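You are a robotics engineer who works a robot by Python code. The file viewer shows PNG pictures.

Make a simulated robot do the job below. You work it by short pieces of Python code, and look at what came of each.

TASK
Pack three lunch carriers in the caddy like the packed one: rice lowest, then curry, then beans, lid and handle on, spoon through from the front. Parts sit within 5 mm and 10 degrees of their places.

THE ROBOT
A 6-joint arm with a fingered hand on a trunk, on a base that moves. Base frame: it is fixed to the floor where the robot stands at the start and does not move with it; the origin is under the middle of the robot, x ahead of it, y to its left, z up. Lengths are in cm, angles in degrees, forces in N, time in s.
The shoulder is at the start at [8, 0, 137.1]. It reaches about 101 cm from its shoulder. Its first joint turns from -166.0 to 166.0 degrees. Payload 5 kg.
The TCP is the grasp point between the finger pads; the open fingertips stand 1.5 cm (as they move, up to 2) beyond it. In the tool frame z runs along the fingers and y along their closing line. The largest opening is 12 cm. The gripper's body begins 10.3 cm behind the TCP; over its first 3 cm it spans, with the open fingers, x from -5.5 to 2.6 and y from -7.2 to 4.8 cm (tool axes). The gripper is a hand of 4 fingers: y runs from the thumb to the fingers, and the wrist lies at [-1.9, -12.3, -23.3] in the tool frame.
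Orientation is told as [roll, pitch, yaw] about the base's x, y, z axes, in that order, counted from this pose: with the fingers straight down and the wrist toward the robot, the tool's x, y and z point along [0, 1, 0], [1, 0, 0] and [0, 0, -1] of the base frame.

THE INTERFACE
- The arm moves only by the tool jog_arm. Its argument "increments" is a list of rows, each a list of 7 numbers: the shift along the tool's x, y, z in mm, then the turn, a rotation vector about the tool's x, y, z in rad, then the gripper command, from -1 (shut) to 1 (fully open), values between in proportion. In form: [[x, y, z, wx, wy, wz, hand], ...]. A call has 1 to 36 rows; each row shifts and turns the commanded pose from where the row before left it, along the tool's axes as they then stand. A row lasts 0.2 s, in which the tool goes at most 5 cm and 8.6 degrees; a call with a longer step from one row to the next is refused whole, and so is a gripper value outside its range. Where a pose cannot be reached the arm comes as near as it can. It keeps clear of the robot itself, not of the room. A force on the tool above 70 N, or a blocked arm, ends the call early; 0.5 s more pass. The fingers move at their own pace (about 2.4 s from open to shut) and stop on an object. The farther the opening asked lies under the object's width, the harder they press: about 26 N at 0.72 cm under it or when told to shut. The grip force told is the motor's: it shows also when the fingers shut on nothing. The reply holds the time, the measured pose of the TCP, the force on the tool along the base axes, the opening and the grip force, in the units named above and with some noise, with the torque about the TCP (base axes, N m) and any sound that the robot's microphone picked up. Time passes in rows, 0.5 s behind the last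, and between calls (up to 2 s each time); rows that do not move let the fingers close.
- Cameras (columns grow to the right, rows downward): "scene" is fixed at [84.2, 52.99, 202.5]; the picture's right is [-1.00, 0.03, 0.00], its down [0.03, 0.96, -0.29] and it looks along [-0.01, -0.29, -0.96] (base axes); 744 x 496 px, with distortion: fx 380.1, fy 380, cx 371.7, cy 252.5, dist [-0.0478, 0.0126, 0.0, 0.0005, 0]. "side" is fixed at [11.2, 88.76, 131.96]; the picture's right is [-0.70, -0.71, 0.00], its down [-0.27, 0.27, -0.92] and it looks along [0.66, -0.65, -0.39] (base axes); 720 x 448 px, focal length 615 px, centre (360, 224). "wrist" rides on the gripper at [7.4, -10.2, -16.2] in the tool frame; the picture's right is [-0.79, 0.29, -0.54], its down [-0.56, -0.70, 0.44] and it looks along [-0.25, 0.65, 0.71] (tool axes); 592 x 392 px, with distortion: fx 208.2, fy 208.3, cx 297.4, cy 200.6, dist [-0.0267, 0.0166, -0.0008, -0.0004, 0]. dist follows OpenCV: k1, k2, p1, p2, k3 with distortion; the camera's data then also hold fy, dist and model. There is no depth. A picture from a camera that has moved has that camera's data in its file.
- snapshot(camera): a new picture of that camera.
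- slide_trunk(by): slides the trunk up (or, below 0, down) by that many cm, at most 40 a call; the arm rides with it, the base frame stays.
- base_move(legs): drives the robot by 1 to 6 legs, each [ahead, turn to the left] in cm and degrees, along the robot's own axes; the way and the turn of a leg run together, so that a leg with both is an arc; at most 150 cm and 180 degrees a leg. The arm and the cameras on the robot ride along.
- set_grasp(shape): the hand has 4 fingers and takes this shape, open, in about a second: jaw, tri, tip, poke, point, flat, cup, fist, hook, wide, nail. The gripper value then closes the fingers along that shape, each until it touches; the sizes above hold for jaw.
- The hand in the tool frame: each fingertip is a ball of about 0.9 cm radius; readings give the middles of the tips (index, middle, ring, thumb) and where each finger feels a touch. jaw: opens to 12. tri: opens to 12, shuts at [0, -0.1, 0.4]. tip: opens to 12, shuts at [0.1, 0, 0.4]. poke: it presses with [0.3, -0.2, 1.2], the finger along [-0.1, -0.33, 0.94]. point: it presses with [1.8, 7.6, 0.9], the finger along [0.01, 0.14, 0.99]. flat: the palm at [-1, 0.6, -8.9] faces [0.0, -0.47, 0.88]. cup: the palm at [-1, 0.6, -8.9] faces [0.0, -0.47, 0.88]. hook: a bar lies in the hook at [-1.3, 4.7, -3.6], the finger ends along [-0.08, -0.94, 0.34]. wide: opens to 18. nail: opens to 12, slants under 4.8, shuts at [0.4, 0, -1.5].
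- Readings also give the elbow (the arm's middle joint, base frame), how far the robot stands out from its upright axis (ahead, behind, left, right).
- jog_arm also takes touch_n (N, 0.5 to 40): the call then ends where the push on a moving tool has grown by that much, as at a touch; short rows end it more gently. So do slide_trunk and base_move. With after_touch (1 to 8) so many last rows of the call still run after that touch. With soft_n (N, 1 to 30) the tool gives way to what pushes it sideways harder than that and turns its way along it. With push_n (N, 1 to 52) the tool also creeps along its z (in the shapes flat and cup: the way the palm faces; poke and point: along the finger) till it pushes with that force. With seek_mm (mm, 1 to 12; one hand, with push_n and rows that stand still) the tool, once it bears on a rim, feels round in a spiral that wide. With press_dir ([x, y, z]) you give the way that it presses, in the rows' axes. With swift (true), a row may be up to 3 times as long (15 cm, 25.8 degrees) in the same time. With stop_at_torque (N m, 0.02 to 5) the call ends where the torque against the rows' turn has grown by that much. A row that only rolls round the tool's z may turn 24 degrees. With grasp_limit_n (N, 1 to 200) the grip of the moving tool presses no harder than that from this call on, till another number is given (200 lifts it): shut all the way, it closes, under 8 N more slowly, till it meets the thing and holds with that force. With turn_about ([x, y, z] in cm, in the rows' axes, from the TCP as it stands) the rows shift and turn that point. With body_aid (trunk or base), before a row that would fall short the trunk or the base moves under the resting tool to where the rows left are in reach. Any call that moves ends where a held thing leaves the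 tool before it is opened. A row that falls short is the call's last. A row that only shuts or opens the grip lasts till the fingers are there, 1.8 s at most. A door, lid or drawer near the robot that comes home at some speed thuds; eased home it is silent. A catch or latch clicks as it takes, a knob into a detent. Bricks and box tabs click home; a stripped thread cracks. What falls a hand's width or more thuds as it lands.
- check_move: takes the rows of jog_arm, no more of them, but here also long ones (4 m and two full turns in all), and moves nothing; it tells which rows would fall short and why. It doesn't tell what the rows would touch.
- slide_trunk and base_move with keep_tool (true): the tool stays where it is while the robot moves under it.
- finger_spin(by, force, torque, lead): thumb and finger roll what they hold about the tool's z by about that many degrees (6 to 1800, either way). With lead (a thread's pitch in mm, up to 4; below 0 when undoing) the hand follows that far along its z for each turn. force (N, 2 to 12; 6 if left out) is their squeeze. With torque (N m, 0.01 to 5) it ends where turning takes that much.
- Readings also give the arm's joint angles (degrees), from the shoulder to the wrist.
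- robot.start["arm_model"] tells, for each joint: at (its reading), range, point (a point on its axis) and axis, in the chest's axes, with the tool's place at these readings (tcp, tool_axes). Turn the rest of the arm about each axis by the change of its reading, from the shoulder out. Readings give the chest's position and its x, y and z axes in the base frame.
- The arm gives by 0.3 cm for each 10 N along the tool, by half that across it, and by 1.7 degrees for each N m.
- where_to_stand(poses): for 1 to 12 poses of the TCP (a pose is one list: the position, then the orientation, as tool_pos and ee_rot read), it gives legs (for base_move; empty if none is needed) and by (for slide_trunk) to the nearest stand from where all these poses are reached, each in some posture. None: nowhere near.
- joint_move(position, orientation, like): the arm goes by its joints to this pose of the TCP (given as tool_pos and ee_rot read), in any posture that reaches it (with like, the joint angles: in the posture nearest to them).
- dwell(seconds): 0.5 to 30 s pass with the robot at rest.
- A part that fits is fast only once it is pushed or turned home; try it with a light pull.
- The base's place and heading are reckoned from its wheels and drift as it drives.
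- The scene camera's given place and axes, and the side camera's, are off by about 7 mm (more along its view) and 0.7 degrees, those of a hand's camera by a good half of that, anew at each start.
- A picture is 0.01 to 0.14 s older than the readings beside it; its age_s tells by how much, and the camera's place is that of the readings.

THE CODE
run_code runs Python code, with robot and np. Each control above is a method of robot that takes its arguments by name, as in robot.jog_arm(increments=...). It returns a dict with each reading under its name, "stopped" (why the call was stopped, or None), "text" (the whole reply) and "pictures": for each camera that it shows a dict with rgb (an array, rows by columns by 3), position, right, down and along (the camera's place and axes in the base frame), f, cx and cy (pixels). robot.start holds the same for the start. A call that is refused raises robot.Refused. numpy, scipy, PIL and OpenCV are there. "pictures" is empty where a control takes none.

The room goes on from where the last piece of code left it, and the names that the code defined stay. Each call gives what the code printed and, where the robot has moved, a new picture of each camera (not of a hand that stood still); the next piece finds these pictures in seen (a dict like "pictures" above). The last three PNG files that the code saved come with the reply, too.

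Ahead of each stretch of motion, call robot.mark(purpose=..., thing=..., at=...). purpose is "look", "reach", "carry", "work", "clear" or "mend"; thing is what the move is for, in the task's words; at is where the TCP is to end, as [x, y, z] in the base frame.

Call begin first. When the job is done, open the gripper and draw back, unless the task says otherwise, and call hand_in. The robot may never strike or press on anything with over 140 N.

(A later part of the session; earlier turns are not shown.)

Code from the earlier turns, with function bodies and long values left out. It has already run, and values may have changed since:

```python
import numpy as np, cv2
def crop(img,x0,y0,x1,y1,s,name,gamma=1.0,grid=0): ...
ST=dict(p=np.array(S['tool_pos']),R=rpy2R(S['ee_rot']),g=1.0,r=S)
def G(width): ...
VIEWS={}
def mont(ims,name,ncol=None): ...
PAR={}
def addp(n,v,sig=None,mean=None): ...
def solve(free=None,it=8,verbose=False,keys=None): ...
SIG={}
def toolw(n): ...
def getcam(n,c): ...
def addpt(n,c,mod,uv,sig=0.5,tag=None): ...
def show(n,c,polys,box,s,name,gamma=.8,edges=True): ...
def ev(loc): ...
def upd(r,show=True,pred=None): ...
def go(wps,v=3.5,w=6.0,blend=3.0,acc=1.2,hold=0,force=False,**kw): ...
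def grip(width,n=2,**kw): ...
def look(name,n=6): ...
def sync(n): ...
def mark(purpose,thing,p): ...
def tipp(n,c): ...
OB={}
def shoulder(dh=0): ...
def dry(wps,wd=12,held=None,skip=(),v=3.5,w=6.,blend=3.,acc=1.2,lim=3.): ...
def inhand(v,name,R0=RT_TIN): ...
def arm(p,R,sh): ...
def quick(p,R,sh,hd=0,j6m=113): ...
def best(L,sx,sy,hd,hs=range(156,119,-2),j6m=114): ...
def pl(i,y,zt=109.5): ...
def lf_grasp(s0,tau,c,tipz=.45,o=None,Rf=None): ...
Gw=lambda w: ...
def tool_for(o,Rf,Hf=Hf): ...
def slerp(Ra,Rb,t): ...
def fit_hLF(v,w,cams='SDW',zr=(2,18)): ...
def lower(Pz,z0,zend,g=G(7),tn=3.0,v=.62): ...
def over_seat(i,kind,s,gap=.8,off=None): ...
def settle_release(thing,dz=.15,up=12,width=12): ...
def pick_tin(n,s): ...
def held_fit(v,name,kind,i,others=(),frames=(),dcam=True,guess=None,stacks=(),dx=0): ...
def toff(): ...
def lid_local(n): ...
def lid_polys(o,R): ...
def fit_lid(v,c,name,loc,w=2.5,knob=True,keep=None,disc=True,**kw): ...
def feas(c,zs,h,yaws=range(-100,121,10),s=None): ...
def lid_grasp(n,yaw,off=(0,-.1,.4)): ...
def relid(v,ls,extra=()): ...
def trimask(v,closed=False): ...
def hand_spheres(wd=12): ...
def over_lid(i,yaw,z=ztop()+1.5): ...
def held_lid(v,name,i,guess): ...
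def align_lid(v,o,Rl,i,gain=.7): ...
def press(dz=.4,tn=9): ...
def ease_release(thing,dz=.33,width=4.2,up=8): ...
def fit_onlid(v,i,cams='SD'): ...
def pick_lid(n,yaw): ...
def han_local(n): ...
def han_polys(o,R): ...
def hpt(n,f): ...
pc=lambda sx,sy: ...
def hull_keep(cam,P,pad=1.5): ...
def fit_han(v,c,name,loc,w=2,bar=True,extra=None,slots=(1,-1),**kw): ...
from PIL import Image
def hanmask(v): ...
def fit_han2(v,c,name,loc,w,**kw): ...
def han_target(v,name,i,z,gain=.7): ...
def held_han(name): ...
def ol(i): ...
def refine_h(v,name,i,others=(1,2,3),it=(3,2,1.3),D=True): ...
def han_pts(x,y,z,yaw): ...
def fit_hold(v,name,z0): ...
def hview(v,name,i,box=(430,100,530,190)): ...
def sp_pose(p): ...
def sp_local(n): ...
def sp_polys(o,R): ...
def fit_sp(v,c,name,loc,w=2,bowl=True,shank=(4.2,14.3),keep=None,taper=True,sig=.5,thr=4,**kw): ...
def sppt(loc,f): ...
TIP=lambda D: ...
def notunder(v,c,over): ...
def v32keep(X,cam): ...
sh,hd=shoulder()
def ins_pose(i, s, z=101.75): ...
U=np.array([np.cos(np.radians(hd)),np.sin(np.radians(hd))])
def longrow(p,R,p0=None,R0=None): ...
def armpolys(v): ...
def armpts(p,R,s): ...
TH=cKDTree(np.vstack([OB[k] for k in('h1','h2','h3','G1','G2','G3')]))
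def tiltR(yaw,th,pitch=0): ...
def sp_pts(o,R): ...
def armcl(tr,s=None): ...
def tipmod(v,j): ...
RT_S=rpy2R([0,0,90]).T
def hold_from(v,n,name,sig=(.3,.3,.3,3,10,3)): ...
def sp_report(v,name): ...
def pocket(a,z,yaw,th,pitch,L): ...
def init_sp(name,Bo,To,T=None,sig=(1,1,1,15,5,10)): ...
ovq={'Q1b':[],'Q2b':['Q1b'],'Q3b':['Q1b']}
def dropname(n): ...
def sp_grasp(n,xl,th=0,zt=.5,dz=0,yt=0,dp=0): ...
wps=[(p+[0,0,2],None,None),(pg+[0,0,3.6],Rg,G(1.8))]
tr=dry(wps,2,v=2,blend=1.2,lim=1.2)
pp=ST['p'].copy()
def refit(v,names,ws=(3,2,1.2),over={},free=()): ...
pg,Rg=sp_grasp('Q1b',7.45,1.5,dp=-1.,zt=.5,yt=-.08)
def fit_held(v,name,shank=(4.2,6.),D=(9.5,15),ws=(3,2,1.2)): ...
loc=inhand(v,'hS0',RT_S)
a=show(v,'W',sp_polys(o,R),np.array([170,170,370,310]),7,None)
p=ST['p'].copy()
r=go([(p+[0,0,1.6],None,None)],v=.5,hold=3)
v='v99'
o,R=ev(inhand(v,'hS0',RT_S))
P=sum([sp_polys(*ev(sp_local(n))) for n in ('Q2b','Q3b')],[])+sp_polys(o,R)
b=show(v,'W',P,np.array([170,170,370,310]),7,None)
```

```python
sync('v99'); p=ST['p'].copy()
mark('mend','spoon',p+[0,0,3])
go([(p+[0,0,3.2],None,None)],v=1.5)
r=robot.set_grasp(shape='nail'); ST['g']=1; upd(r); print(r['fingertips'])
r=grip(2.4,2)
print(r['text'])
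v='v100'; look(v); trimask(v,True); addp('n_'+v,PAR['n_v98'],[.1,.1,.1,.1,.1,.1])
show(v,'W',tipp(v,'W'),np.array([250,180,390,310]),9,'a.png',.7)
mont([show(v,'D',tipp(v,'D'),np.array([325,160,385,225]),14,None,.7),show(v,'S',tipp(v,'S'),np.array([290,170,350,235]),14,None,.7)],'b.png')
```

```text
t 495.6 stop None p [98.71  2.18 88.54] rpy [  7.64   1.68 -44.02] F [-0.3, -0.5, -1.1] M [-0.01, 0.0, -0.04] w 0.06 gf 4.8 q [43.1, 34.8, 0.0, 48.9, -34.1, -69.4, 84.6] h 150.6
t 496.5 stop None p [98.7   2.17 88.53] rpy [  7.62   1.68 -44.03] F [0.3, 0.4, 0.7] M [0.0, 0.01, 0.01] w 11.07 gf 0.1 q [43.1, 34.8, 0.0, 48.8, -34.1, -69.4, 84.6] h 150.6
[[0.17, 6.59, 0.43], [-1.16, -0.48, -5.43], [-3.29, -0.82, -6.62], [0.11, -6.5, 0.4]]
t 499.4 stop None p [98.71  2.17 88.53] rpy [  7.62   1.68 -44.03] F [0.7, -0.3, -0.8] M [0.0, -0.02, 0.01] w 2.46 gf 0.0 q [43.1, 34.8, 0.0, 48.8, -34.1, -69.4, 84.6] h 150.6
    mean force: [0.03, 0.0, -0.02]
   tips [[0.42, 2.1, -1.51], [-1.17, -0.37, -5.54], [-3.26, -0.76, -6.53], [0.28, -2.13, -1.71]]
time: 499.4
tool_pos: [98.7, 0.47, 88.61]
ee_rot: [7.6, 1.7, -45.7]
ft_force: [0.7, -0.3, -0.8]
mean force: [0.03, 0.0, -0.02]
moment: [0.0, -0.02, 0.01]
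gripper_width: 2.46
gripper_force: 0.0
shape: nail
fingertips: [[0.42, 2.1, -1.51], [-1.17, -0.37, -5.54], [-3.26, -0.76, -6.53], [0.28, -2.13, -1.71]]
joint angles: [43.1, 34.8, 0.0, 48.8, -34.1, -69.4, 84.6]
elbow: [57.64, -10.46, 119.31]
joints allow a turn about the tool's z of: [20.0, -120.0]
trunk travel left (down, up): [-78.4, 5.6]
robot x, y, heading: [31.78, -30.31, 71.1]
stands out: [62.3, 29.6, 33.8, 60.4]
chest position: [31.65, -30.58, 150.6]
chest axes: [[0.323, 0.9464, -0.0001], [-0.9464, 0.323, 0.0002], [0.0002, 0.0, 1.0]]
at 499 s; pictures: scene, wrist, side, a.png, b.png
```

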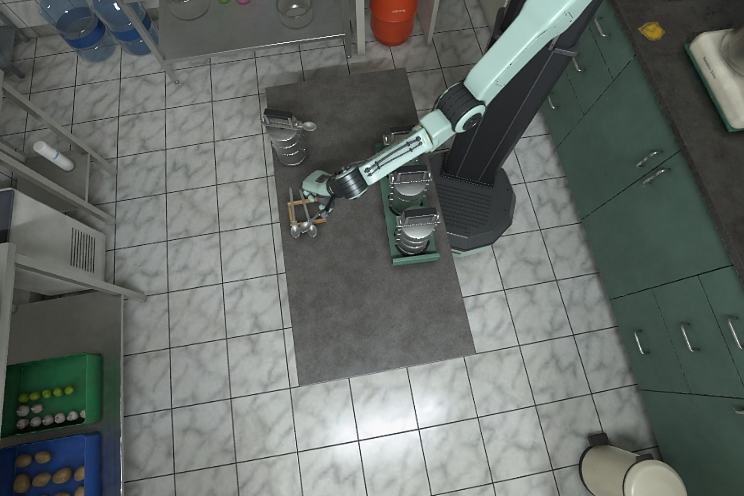

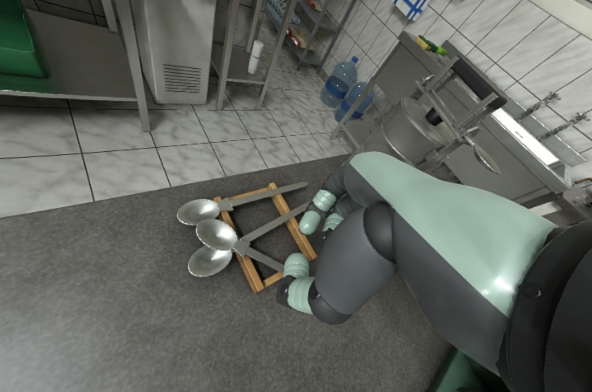

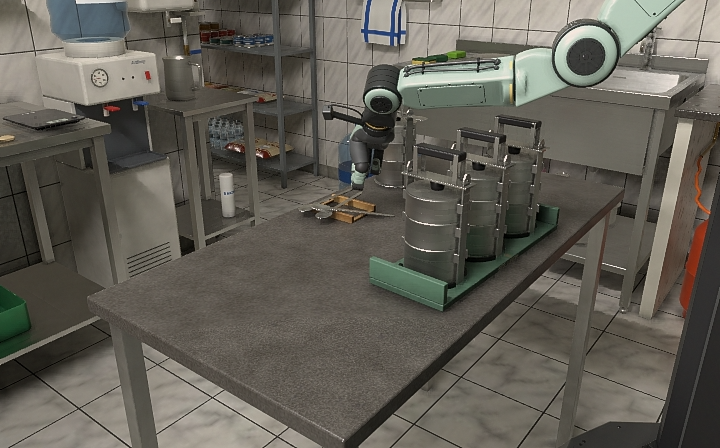

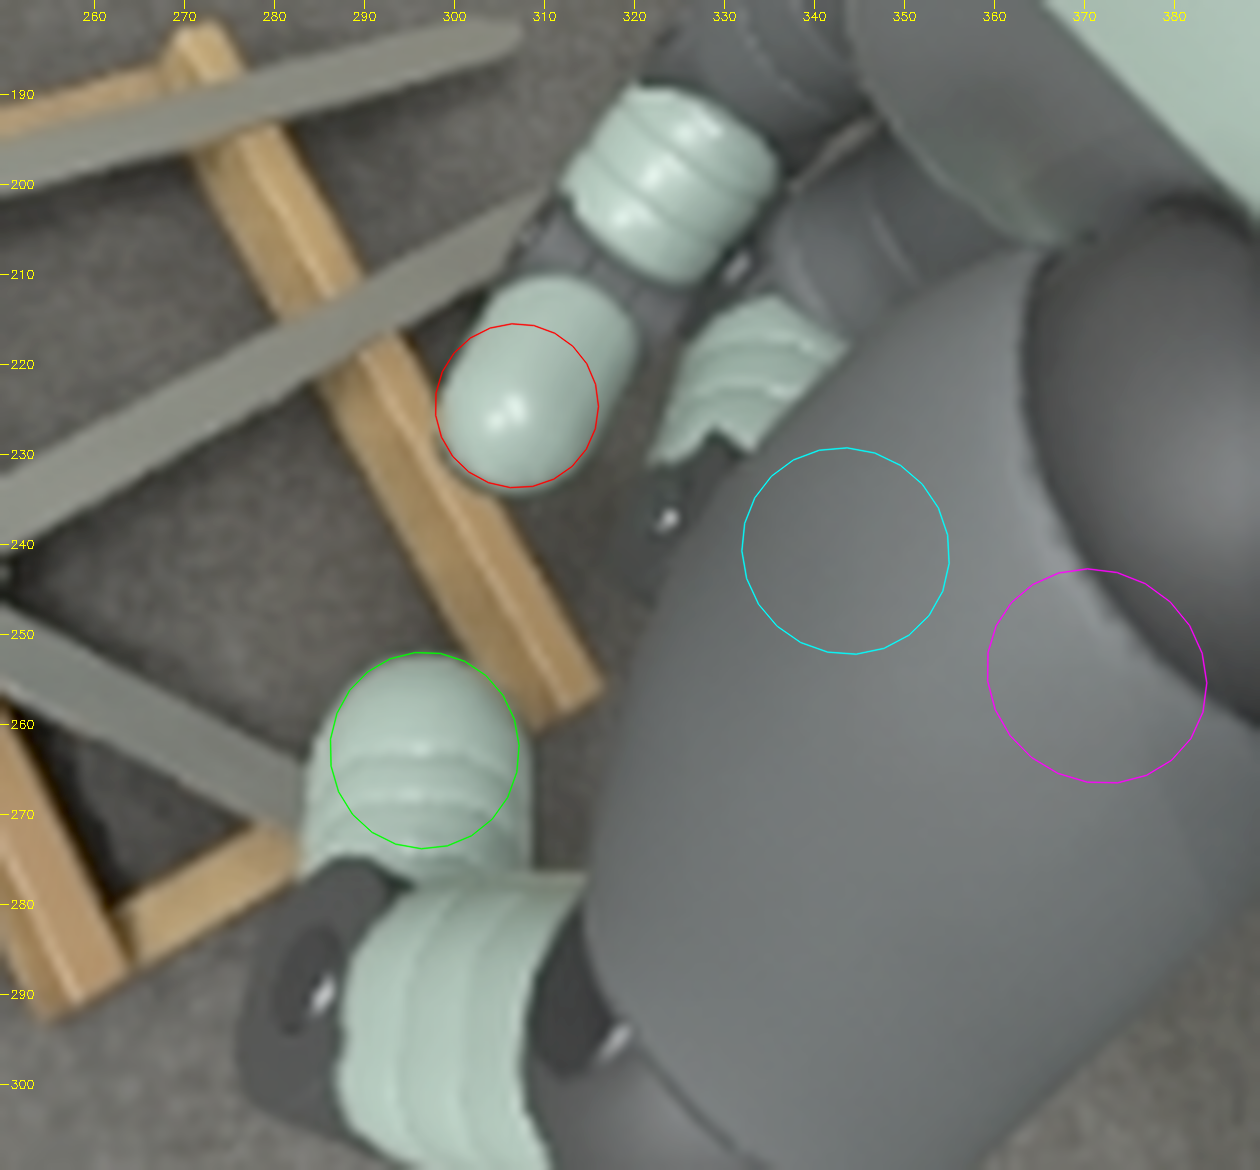

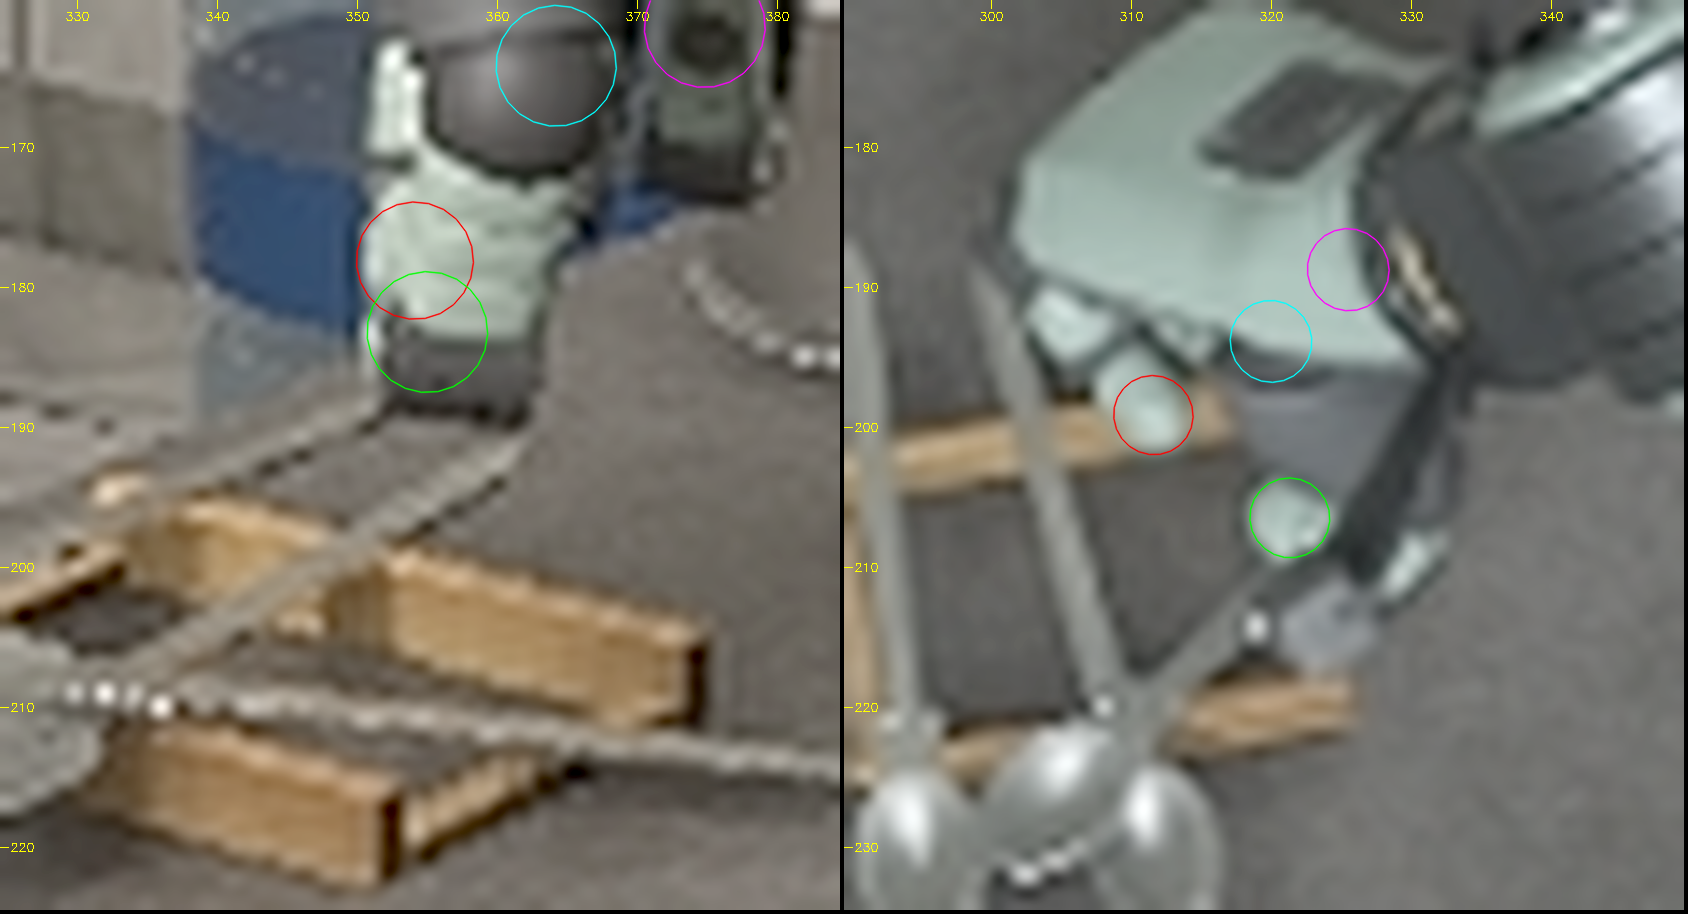

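```python
v='v100'
def nailmask(v):
    m=np.zeros((392,592),np.uint8)
    P=[(295,222),(303,207),(322,180),(348,148),(592,148),(592,392),(440,392),(402,282),(350,326),(318,328),(272,304),(274,282),(282,256),(292,246),(296,236)]
    cv2.fillPoly(m,[np.array(P,np.int32)],1); VIEWS[v]['mask']=m
nailmask(v)
addp('Q1c',[103.6,8.2,84.5,3,8.5,-131],[.4,.4,.15,8,1,3]); ovq={'Q1c':[],'Q2b':['Q1c'],'Q3b':['Q1c']}
loc=sp_local('Q1c'); addpt('v99','W',sppt(loc,TIP),(347.5,290),.8,tag='tip'); addpt('v99','W',sppt(loc,lambda D:[D[3],-D[4],0]),(250,247),.6,tag='sb'); addpt(v,'D',sppt(loc,TIP),(394.3,215),.8,tag='tip'); solve(['Q1c'],it=3)
for w in (3,2,1.2):
    for a in ('v99','v100'):
        for n in ovq: fit_sp(a,'W',n,sp_local(n),w,shank=(4.2,6 if n=='Q1c' else 14),taper=False,sig=.4,keep=notunder(a,'W',ovq[n]))
    fit_sp(v,'D','Q1c',loc,1.2,bowl=False,shank=(5,15))
    solve(['Q1c','n_v99','n_v100'],it=3)
print(PAR['Q1c'],SIG['Q1c'],PAR['n_v100'])
P=sum([sp_polys(*ev(sp_local(n))) for n in ovq],[])
show(v,'W',P,np.array([165,170,365,330]),6,'a.png')
def nail_grasp(n,xl,th=0,zt=-.9,dp=0,yt=0):
    P=PAR[n]; o,R=sp_pose(P); Rt=tiltR(P[5]+90,th,P[4]+dp); c=o+R@[xl,0,0]; return c-Rt@[.35,yt,zt],Rt
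addp('tmp',[97.6,8.3,83.72,0,0,-80])
pk={'com':nail_grasp('Q1c',6.7,3),'put':nail_grasp('tmp',6.7,5),'n1':nail_grasp('tmp',2.9,2),'n2':nail_grasp('Q2b',2.9,2),'n3':nail_grasp('Q3b',2.9,2)}
for back in (0,-4,-8,-12,-20,-26,-30,-34):
    s0=sh[:2]-back*U; out=[]
    for n,(p,R) in pk.items():
        res=None
        for h in np.arange(156,115,-.25):
            if arm(p,R,np.r_[s0,h-.2])[4]<74.5:
                A_,d,j6=armpts(p,R,np.r_[s0,h-.2]); res=f'{n}: h{h:.1f} cl {TH.query(A_)[0].min():.1f}'; break
        out.append(res)
    print(back,out)
```

```text
[ 103.54    8.35   84.51    2.14    8.59 -130.71] [0.03 0.02 0.06 1.08 0.33 0.23] [ 0.15  0.22 -0.04  0.03 -0.   -0.08]
0 ['com: h150.2 cl 1.1', 'put: h154.0 cl 5.0', 'n1: h154.0 cl 2.6', 'n2: h148.2 cl 3.3', 'n3: h140.2 cl 2.0']
-4 ['com: h154.0 cl 1.9', 'put: h156.0 cl 4.4', 'n1: h156.0 cl 2.3', 'n2: h151.8 cl 3.9', 'n3: h145.0 cl 3.4']
-8 ['com: h156.0 cl 1.6', 'put: h156.0 cl 3.2', 'n1: h156.0 cl 1.6', 'n2: h154.8 cl 4.8', 'n3: h148.5 cl 4.2']
-12 ['com: h156.0 cl 1.2', 'put: h156.0 cl 2.3', 'n1: h156.0 cl 1.1', 'n2: h156.0 cl 4.4', 'n3: h151.5 cl 5.1']
-20 ['com: h156.0 cl 0.9', 'put: h156.0 cl 1.5', 'n1: h156.0 cl 0.5', 'n2: h156.0 cl 2.4', 'n3: h156.0 cl 6.7']
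-26 ['com: h156.0 cl 1.1', 'put: h156.0 cl 1.2', 'n1: h156.0 cl 0.2', 'n2: h156.0 cl 1.4', 'n3: h156.0 cl 4.6']
-30 ['com: h156.0 cl 1.4', 'put: h156.0 cl 0.6', 'n1: h156.0 cl 0.2', 'n2: h156.0 cl 1.1', 'n3: h156.0 cl 3.9']
-34 ['com: h156.0 cl 0.7', 'put: h156.0 cl 0.4', 'n1: h156.0 cl 0.2', 'n2: h156.0 cl 1.1', 'n3: h156.0 cl 3.6']
at 499 s; pictures: a.png
```

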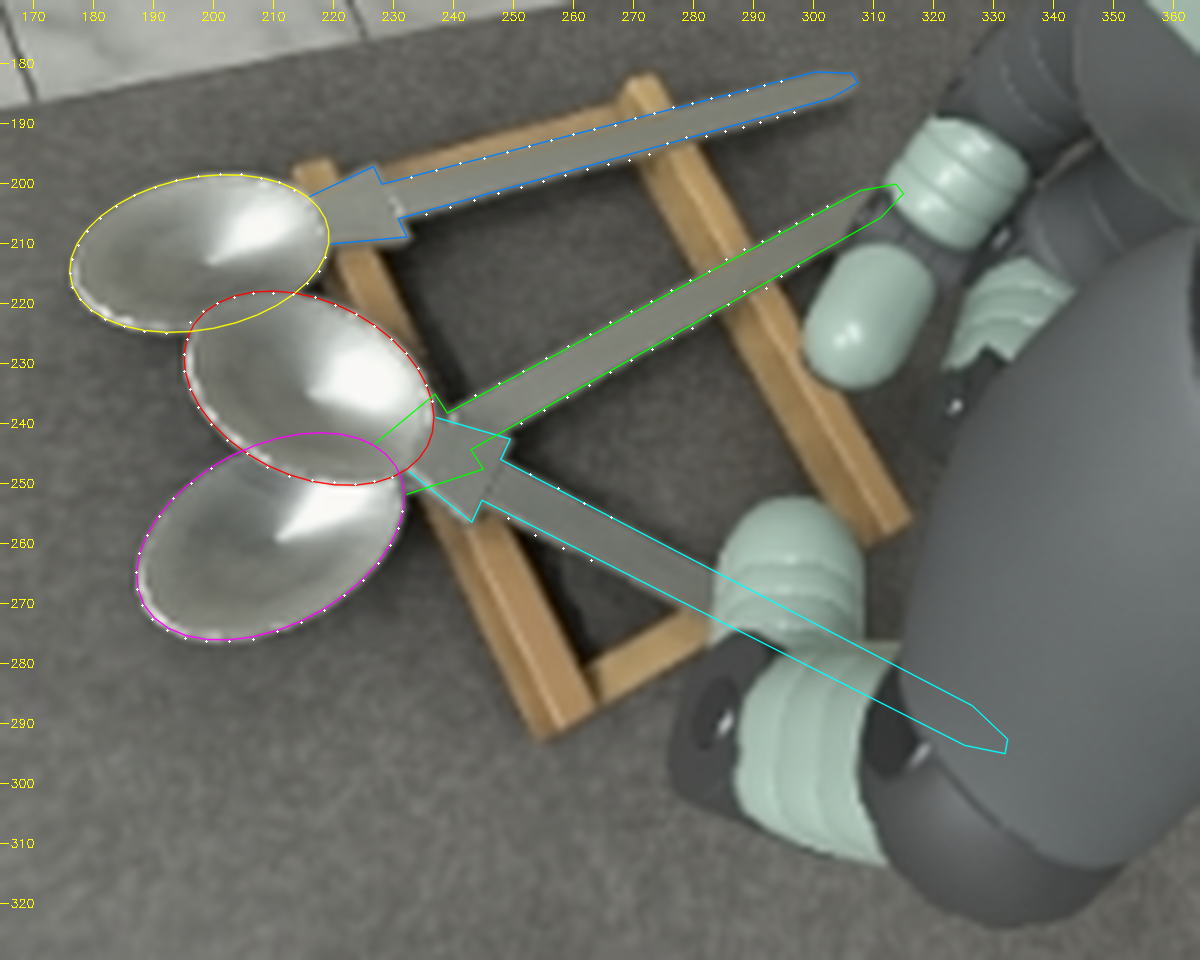

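```python
sh,hd=shoulder(); print(sh)
v='v98'; A_,d,j6=armpts(*toolw(v),sh); dd,ii=TH.query(A_); k=dd.argmin(); print(d,dd[k],A_[k],TH.data[ii[k]])
cam=getcam(v,'D'); box=[380,40,600,170]; im=crop(cam.img,*box,8,None,.7,10)
for q in (cam.proj(A_[dd<4])-box[:2]+.5)*8: cv2.circle(im,(int(q[0]),int(q[1])),2,(255,0,0),-1)
for q in (cam.proj(OB['h2'][:30])-box[:2]+.5)*8: cv2.circle(im,(int(q[0]),int(q[1])),2,(0,255,255),-1)
Image.fromarray(im).save('a.png')
for th in (3,5,7):
  for dp in (2,0,-2,-4):
    p,R=nail_grasp('Q1c',6.7,th,dp=dp); A_,d,j6=armpts(p,R,sh)
    for h in np.arange(152,145,-.1):
        if arm(p,R,np.r_[sh[:2],h])[4]<74.6: break
    print(th,dp,f'd {d:.2f} cl {TH.query(A_)[0].min():.1f} | h {h:.1f} cl {TH.query(armpts(p,R,np.r_[sh[:2],h])[0])[0].min():.1f}')
```

```text
[ 34.94 -23.08 150.6 ]
74.06737014795863 1.895908591520749 [ 74.79   0.66 107.36] [ 74.47   0.25 105.54]
3 2 d 74.28 cl 0.8 | h 151.1 cl 1.2
3 0 d 74.73 cl 1.7 | h 150.3 cl 1.4
3 -2 d 75.20 cl 3.2 | h 149.5 cl 1.6
3 -4 d 75.70 cl 3.5 | h 148.7 cl 1.8
5 2 d 74.27 cl 1.3 | h 151.1 cl 1.7
5 0 d 74.72 cl 2.2 | h 150.3 cl 1.8
5 -2 d 75.20 cl 3.7 | h 149.5 cl 2.0
5 -4 d 75.70 cl 4.0 | h 148.6 cl 2.2
7 2 d 74.30 cl 1.7 | h 151.1 cl 2.2
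7 0 d 74.75 cl 2.7 | h 150.3 cl 2.4
7 -2 d 75.23 cl 4.1 | h 149.5 cl 2.5
7 -4 d 75.73 cl 4.5 | h 148.6 cl 2.6
at 499 s; pictures: a.png
```

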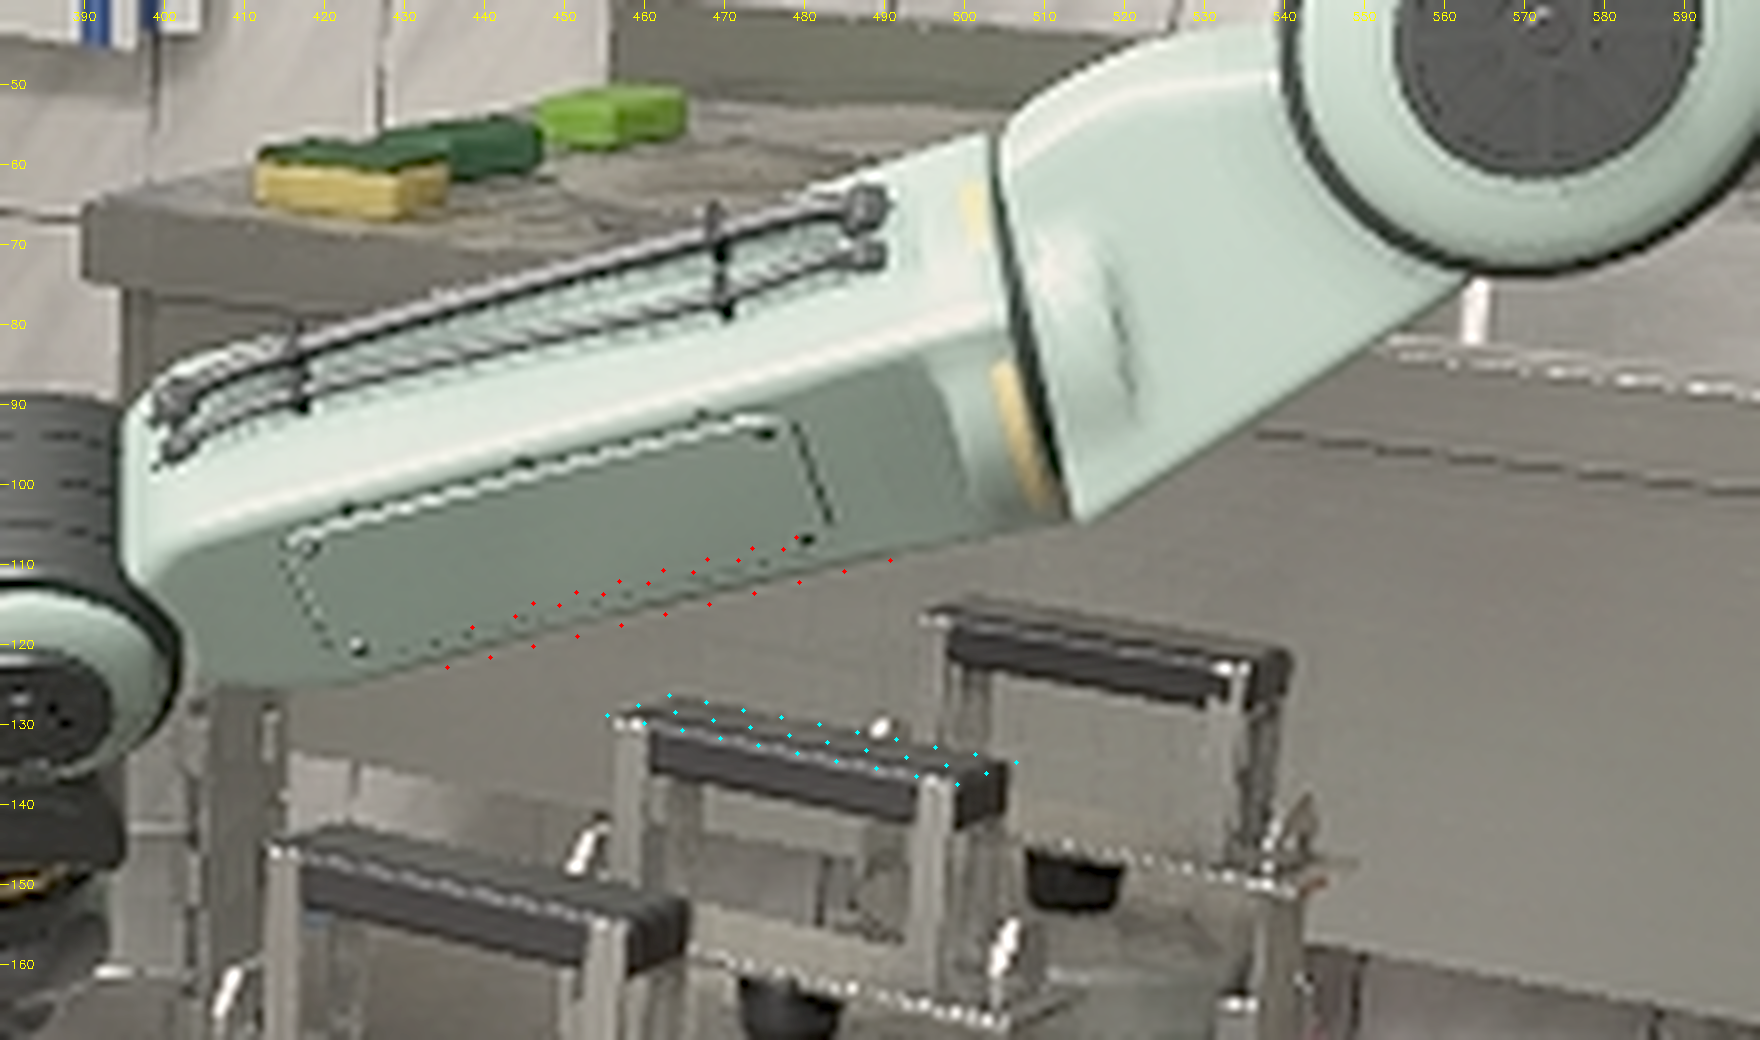

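```python
sync('v100'); pg,Rg=nail_grasp('Q1c',6.8,4.5,zt=-.9); print(pg); armcl([(pg,Rg)])
mark('mend','spoon',pg)
r=go([(pg+[0,0,2],Rg,G(2.0)),(pg,Rg,G(2.0))],v=.8,blend=.8,hold=1,touch_n=1.5); print(r['fingertips'])
v='v101'; look(v); nailmask(v); addp('n_'+v,PAR['n_v100'],[.1,.1,.1,.1,.1,.1]); refit(v,['Q2b','Q3b'],over=ovq)
P=sum([sp_polys(*ev(sp_local(n))) for n in ovq],[])
show(v,'W',P+tipp(v,'W'),np.array([170,160,370,320]),7,'a.png')
show(v,'D',P+tipp(v,'D'),np.array([292,175,402,230]),14,'b.png')
```

```text
[98.96  3.14 82.56]
   arm over handles 1.9 (row 0) d 74.7..74.7 j6 53
t 502.2 stop None p [98.91  3.02 82.61] rpy [  8.55   4.55 -40.73] F [-0.2, 0.7, 0.1] M [0.01, -0.01, 0.0] w 2.01 gf 0.0 q [44.1, 41.0, 0.0, 27.6, -34.5, -54.3, 89.7] h 150.6
[[0.41, 2.05, -1.4], [-1.06, -0.34, -5.52], [-3.26, -0.76, -6.53], [0.26, -2.12, -1.61]]
[ 0.14  0.31 -0.03  0.04 -0.01 -0.13] [99.    3.22 82.63] []
at 502 s; pictures: scene, wrist, side, a.png, b.png
```

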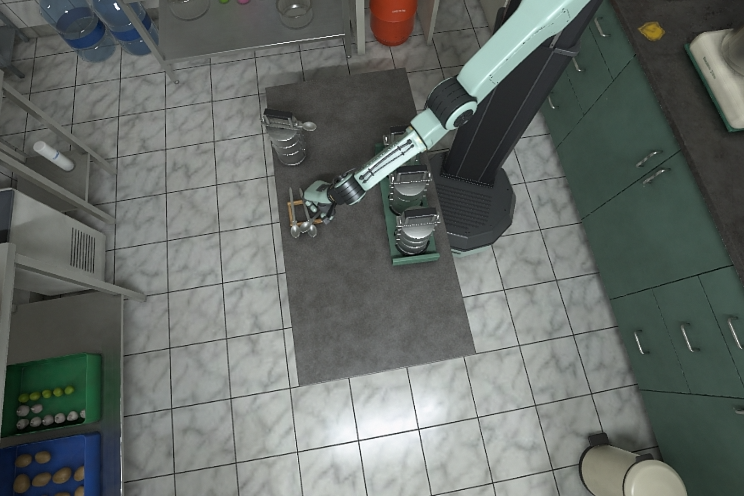

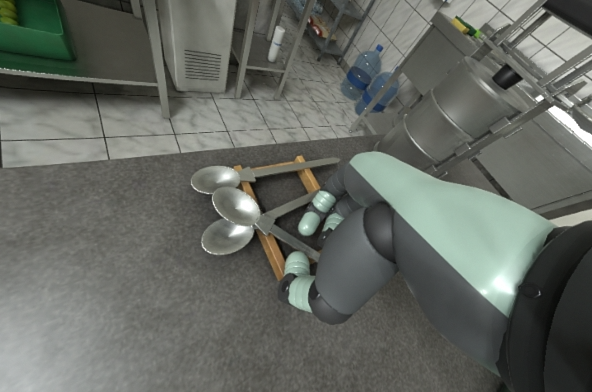

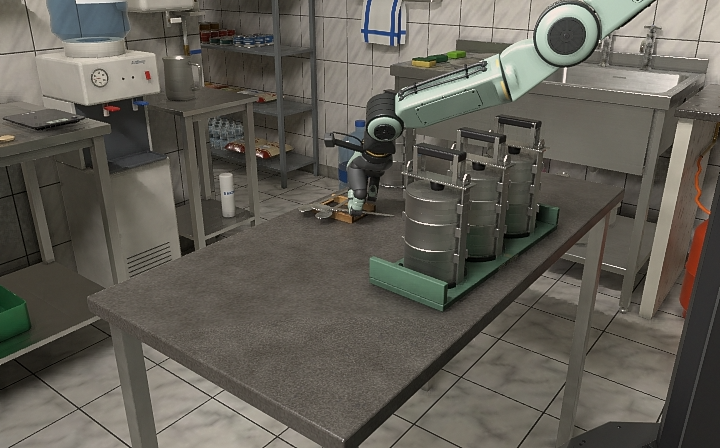

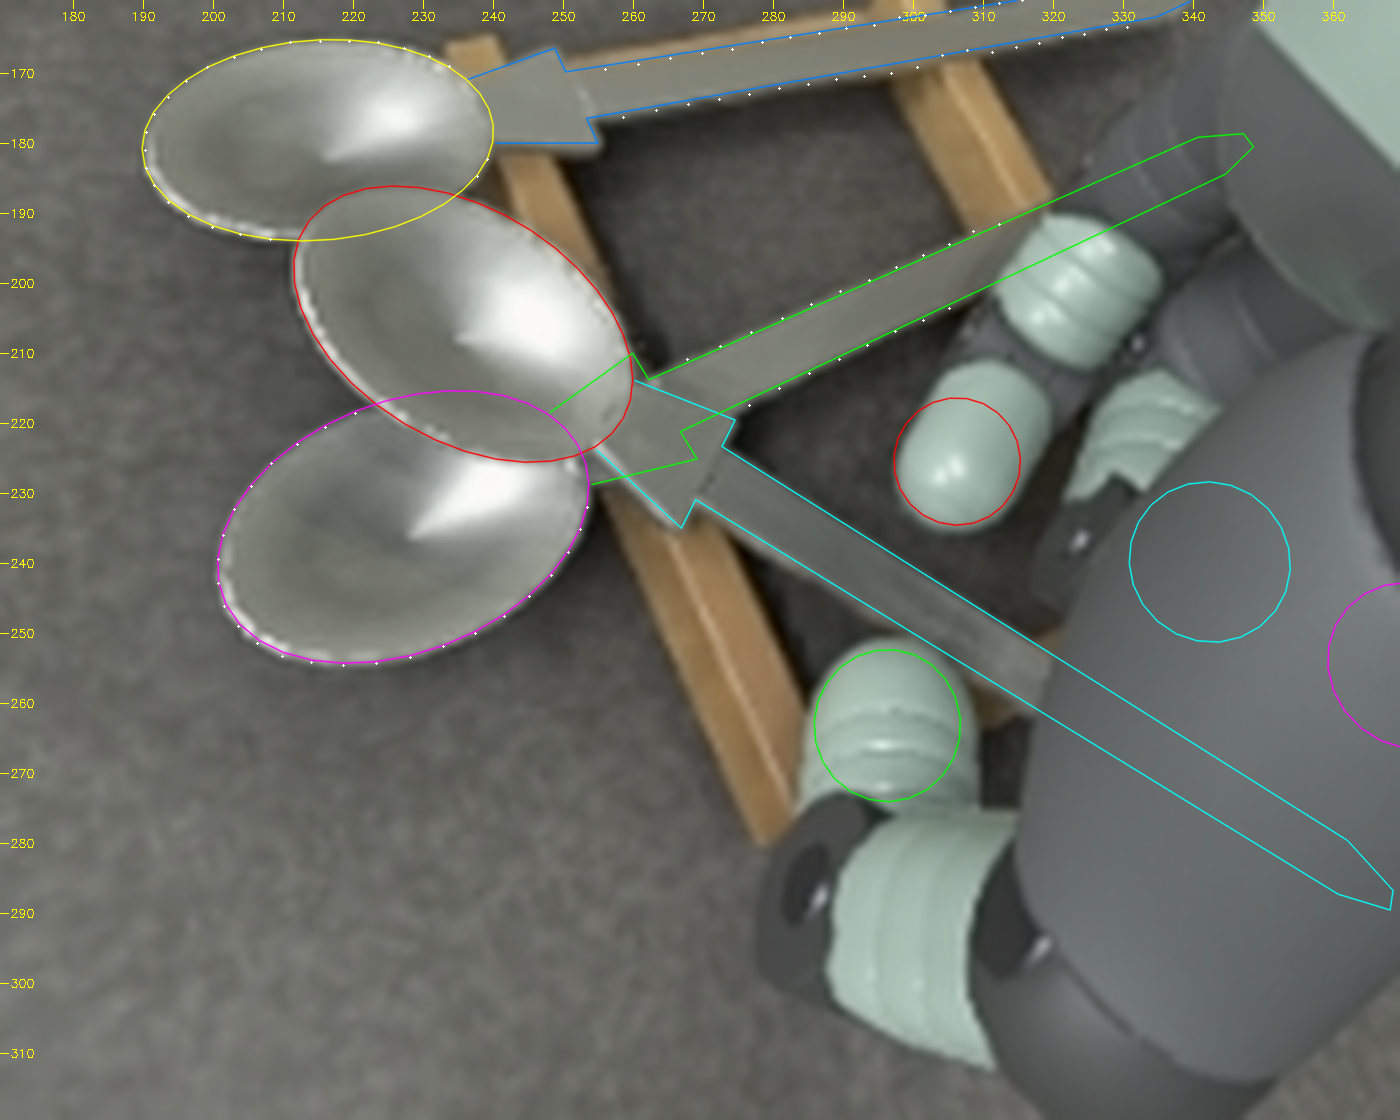

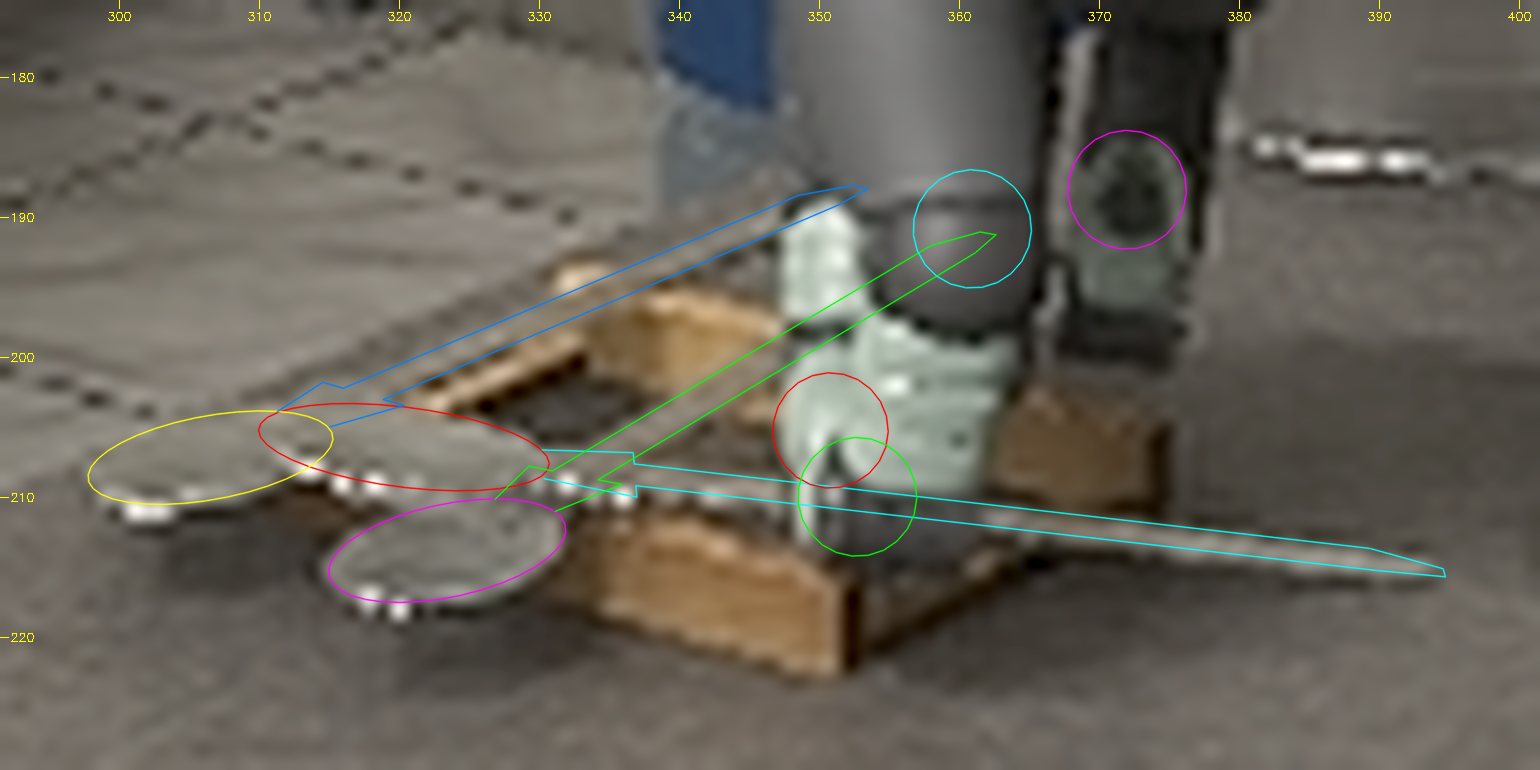

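```python
r=grip(0,4,grasp_limit_n=5)
v='v102'; look(v); nailmask(v); addp('n_'+v,PAR['n_v101'],[.05,.05,.05,.1,.1,.1]); refit(v,['Q2b','Q3b'],over=ovq)
P=sum([sp_polys(*ev(sp_local(n))) for n in ovq],[])
show(v,'W',P+tipp(v,'W'),np.array([170,160,370,320]),7,'a.png')
show(v,'D',P+tipp(v,'D'),np.array([292,175,402,230]),14,'b.png')
```

```text
t 504.5 stop None p [98.85  2.95 82.63] rpy [  8.53   4.58 -40.77] F [0.1, -0.6, 3.1] M [0.02, -0.01, 0.0] w 0.01 gf 5.1 q [44.1, 40.7, 0.0, 28.1, -34.4, -54.5, 89.6] h 150.6
    mean force: [0.19, -0.34, 0.94] | touch: [[0.43, 0.12, -1.08], -, -, [0.11, -0.69, -0.7]]
   tips [[0.61, 0.69, -1.5], [-1.05, -0.34, -6.71], [-3.22, -0.67, -7.63], [0.33, -1.33, -1.59]]
[ 0.14  0.34  0.01  0.   -0.06 -0.15] [98.93  3.21 82.67] []
at 505 s; pictures: scene, wrist, side, a.png, b.png
```

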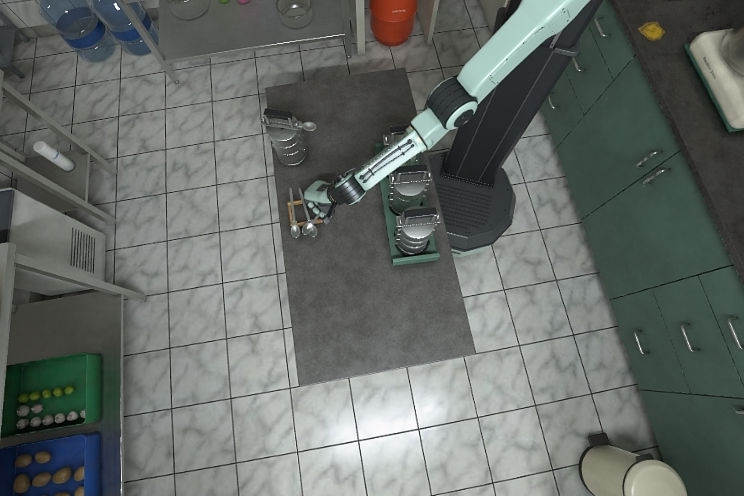

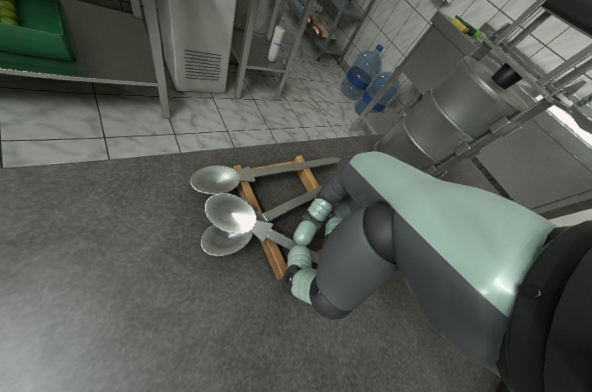

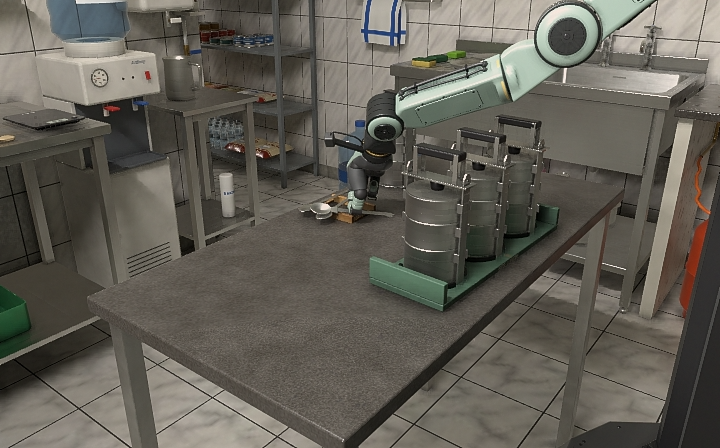

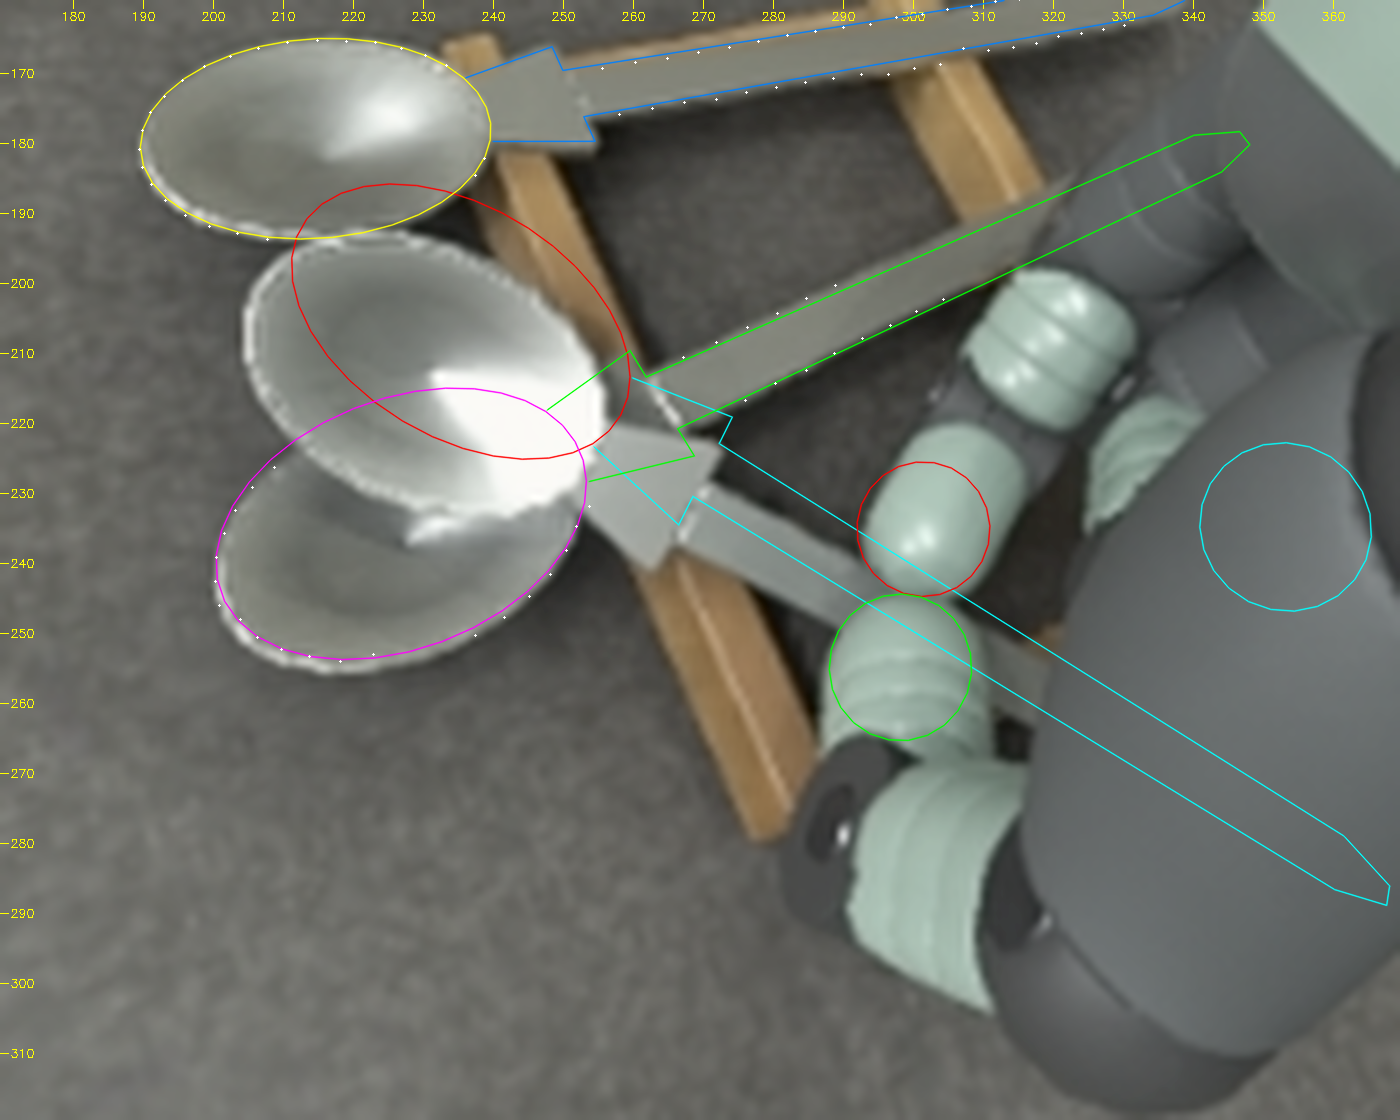

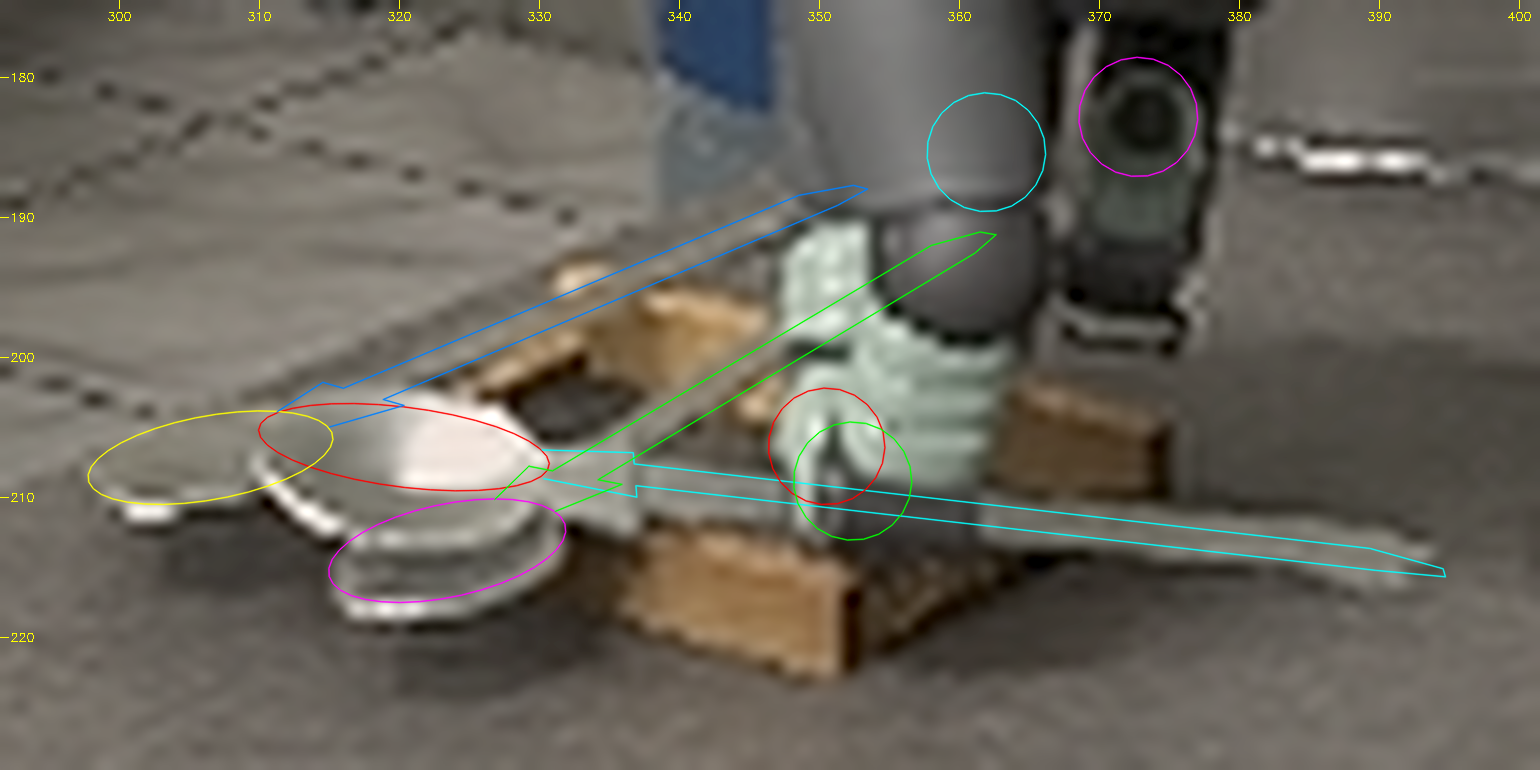

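```python
sync(v); p=ST['p'].copy()
r=go([(p+[0,0,1.3],None,None)],v=.5,hold=3); print(r['fingertips'])
v='v103'; look(v); nailmask(v); addp('n_'+v,PAR['n_v102'],[.08,.08,.08,.1,.1,.1])
P=sum([sp_polys(*ev(sp_local(n))) for n in ('Q2b','Q3b')],[])
show(v,'W',P+tipp(v,'W'),np.array([170,160,370,320]),7,'a.png')
show(v,'D',P+tipp(v,'D'),np.array([292,175,402,230]),14,'b.png')
```

```text
t 505.9 stop None p [98.87  2.9  83.92] rpy [  8.55   4.55 -40.83] F [0.3, -0.5, 0.1] M [0.01, 0.04, -0.01] w 0.0 gf 5.7 q [44.1, 38.6, 0.0, 34.6, -32.9, -58.1, 86.7] h 150.6
    mean force: [0.04, -0.27, -0.37] | touch: [[0.53, 0.13, -1.07], -, -, [0.32, -0.72, -0.65]]
[[0.61, 0.69, -1.5], [-1.05, -0.34, -6.71], [-3.29, -0.63, -7.61], [0.33, -1.33, -1.59]]
at 506 s; pictures: scene, wrist, side, a.png, b.png
```

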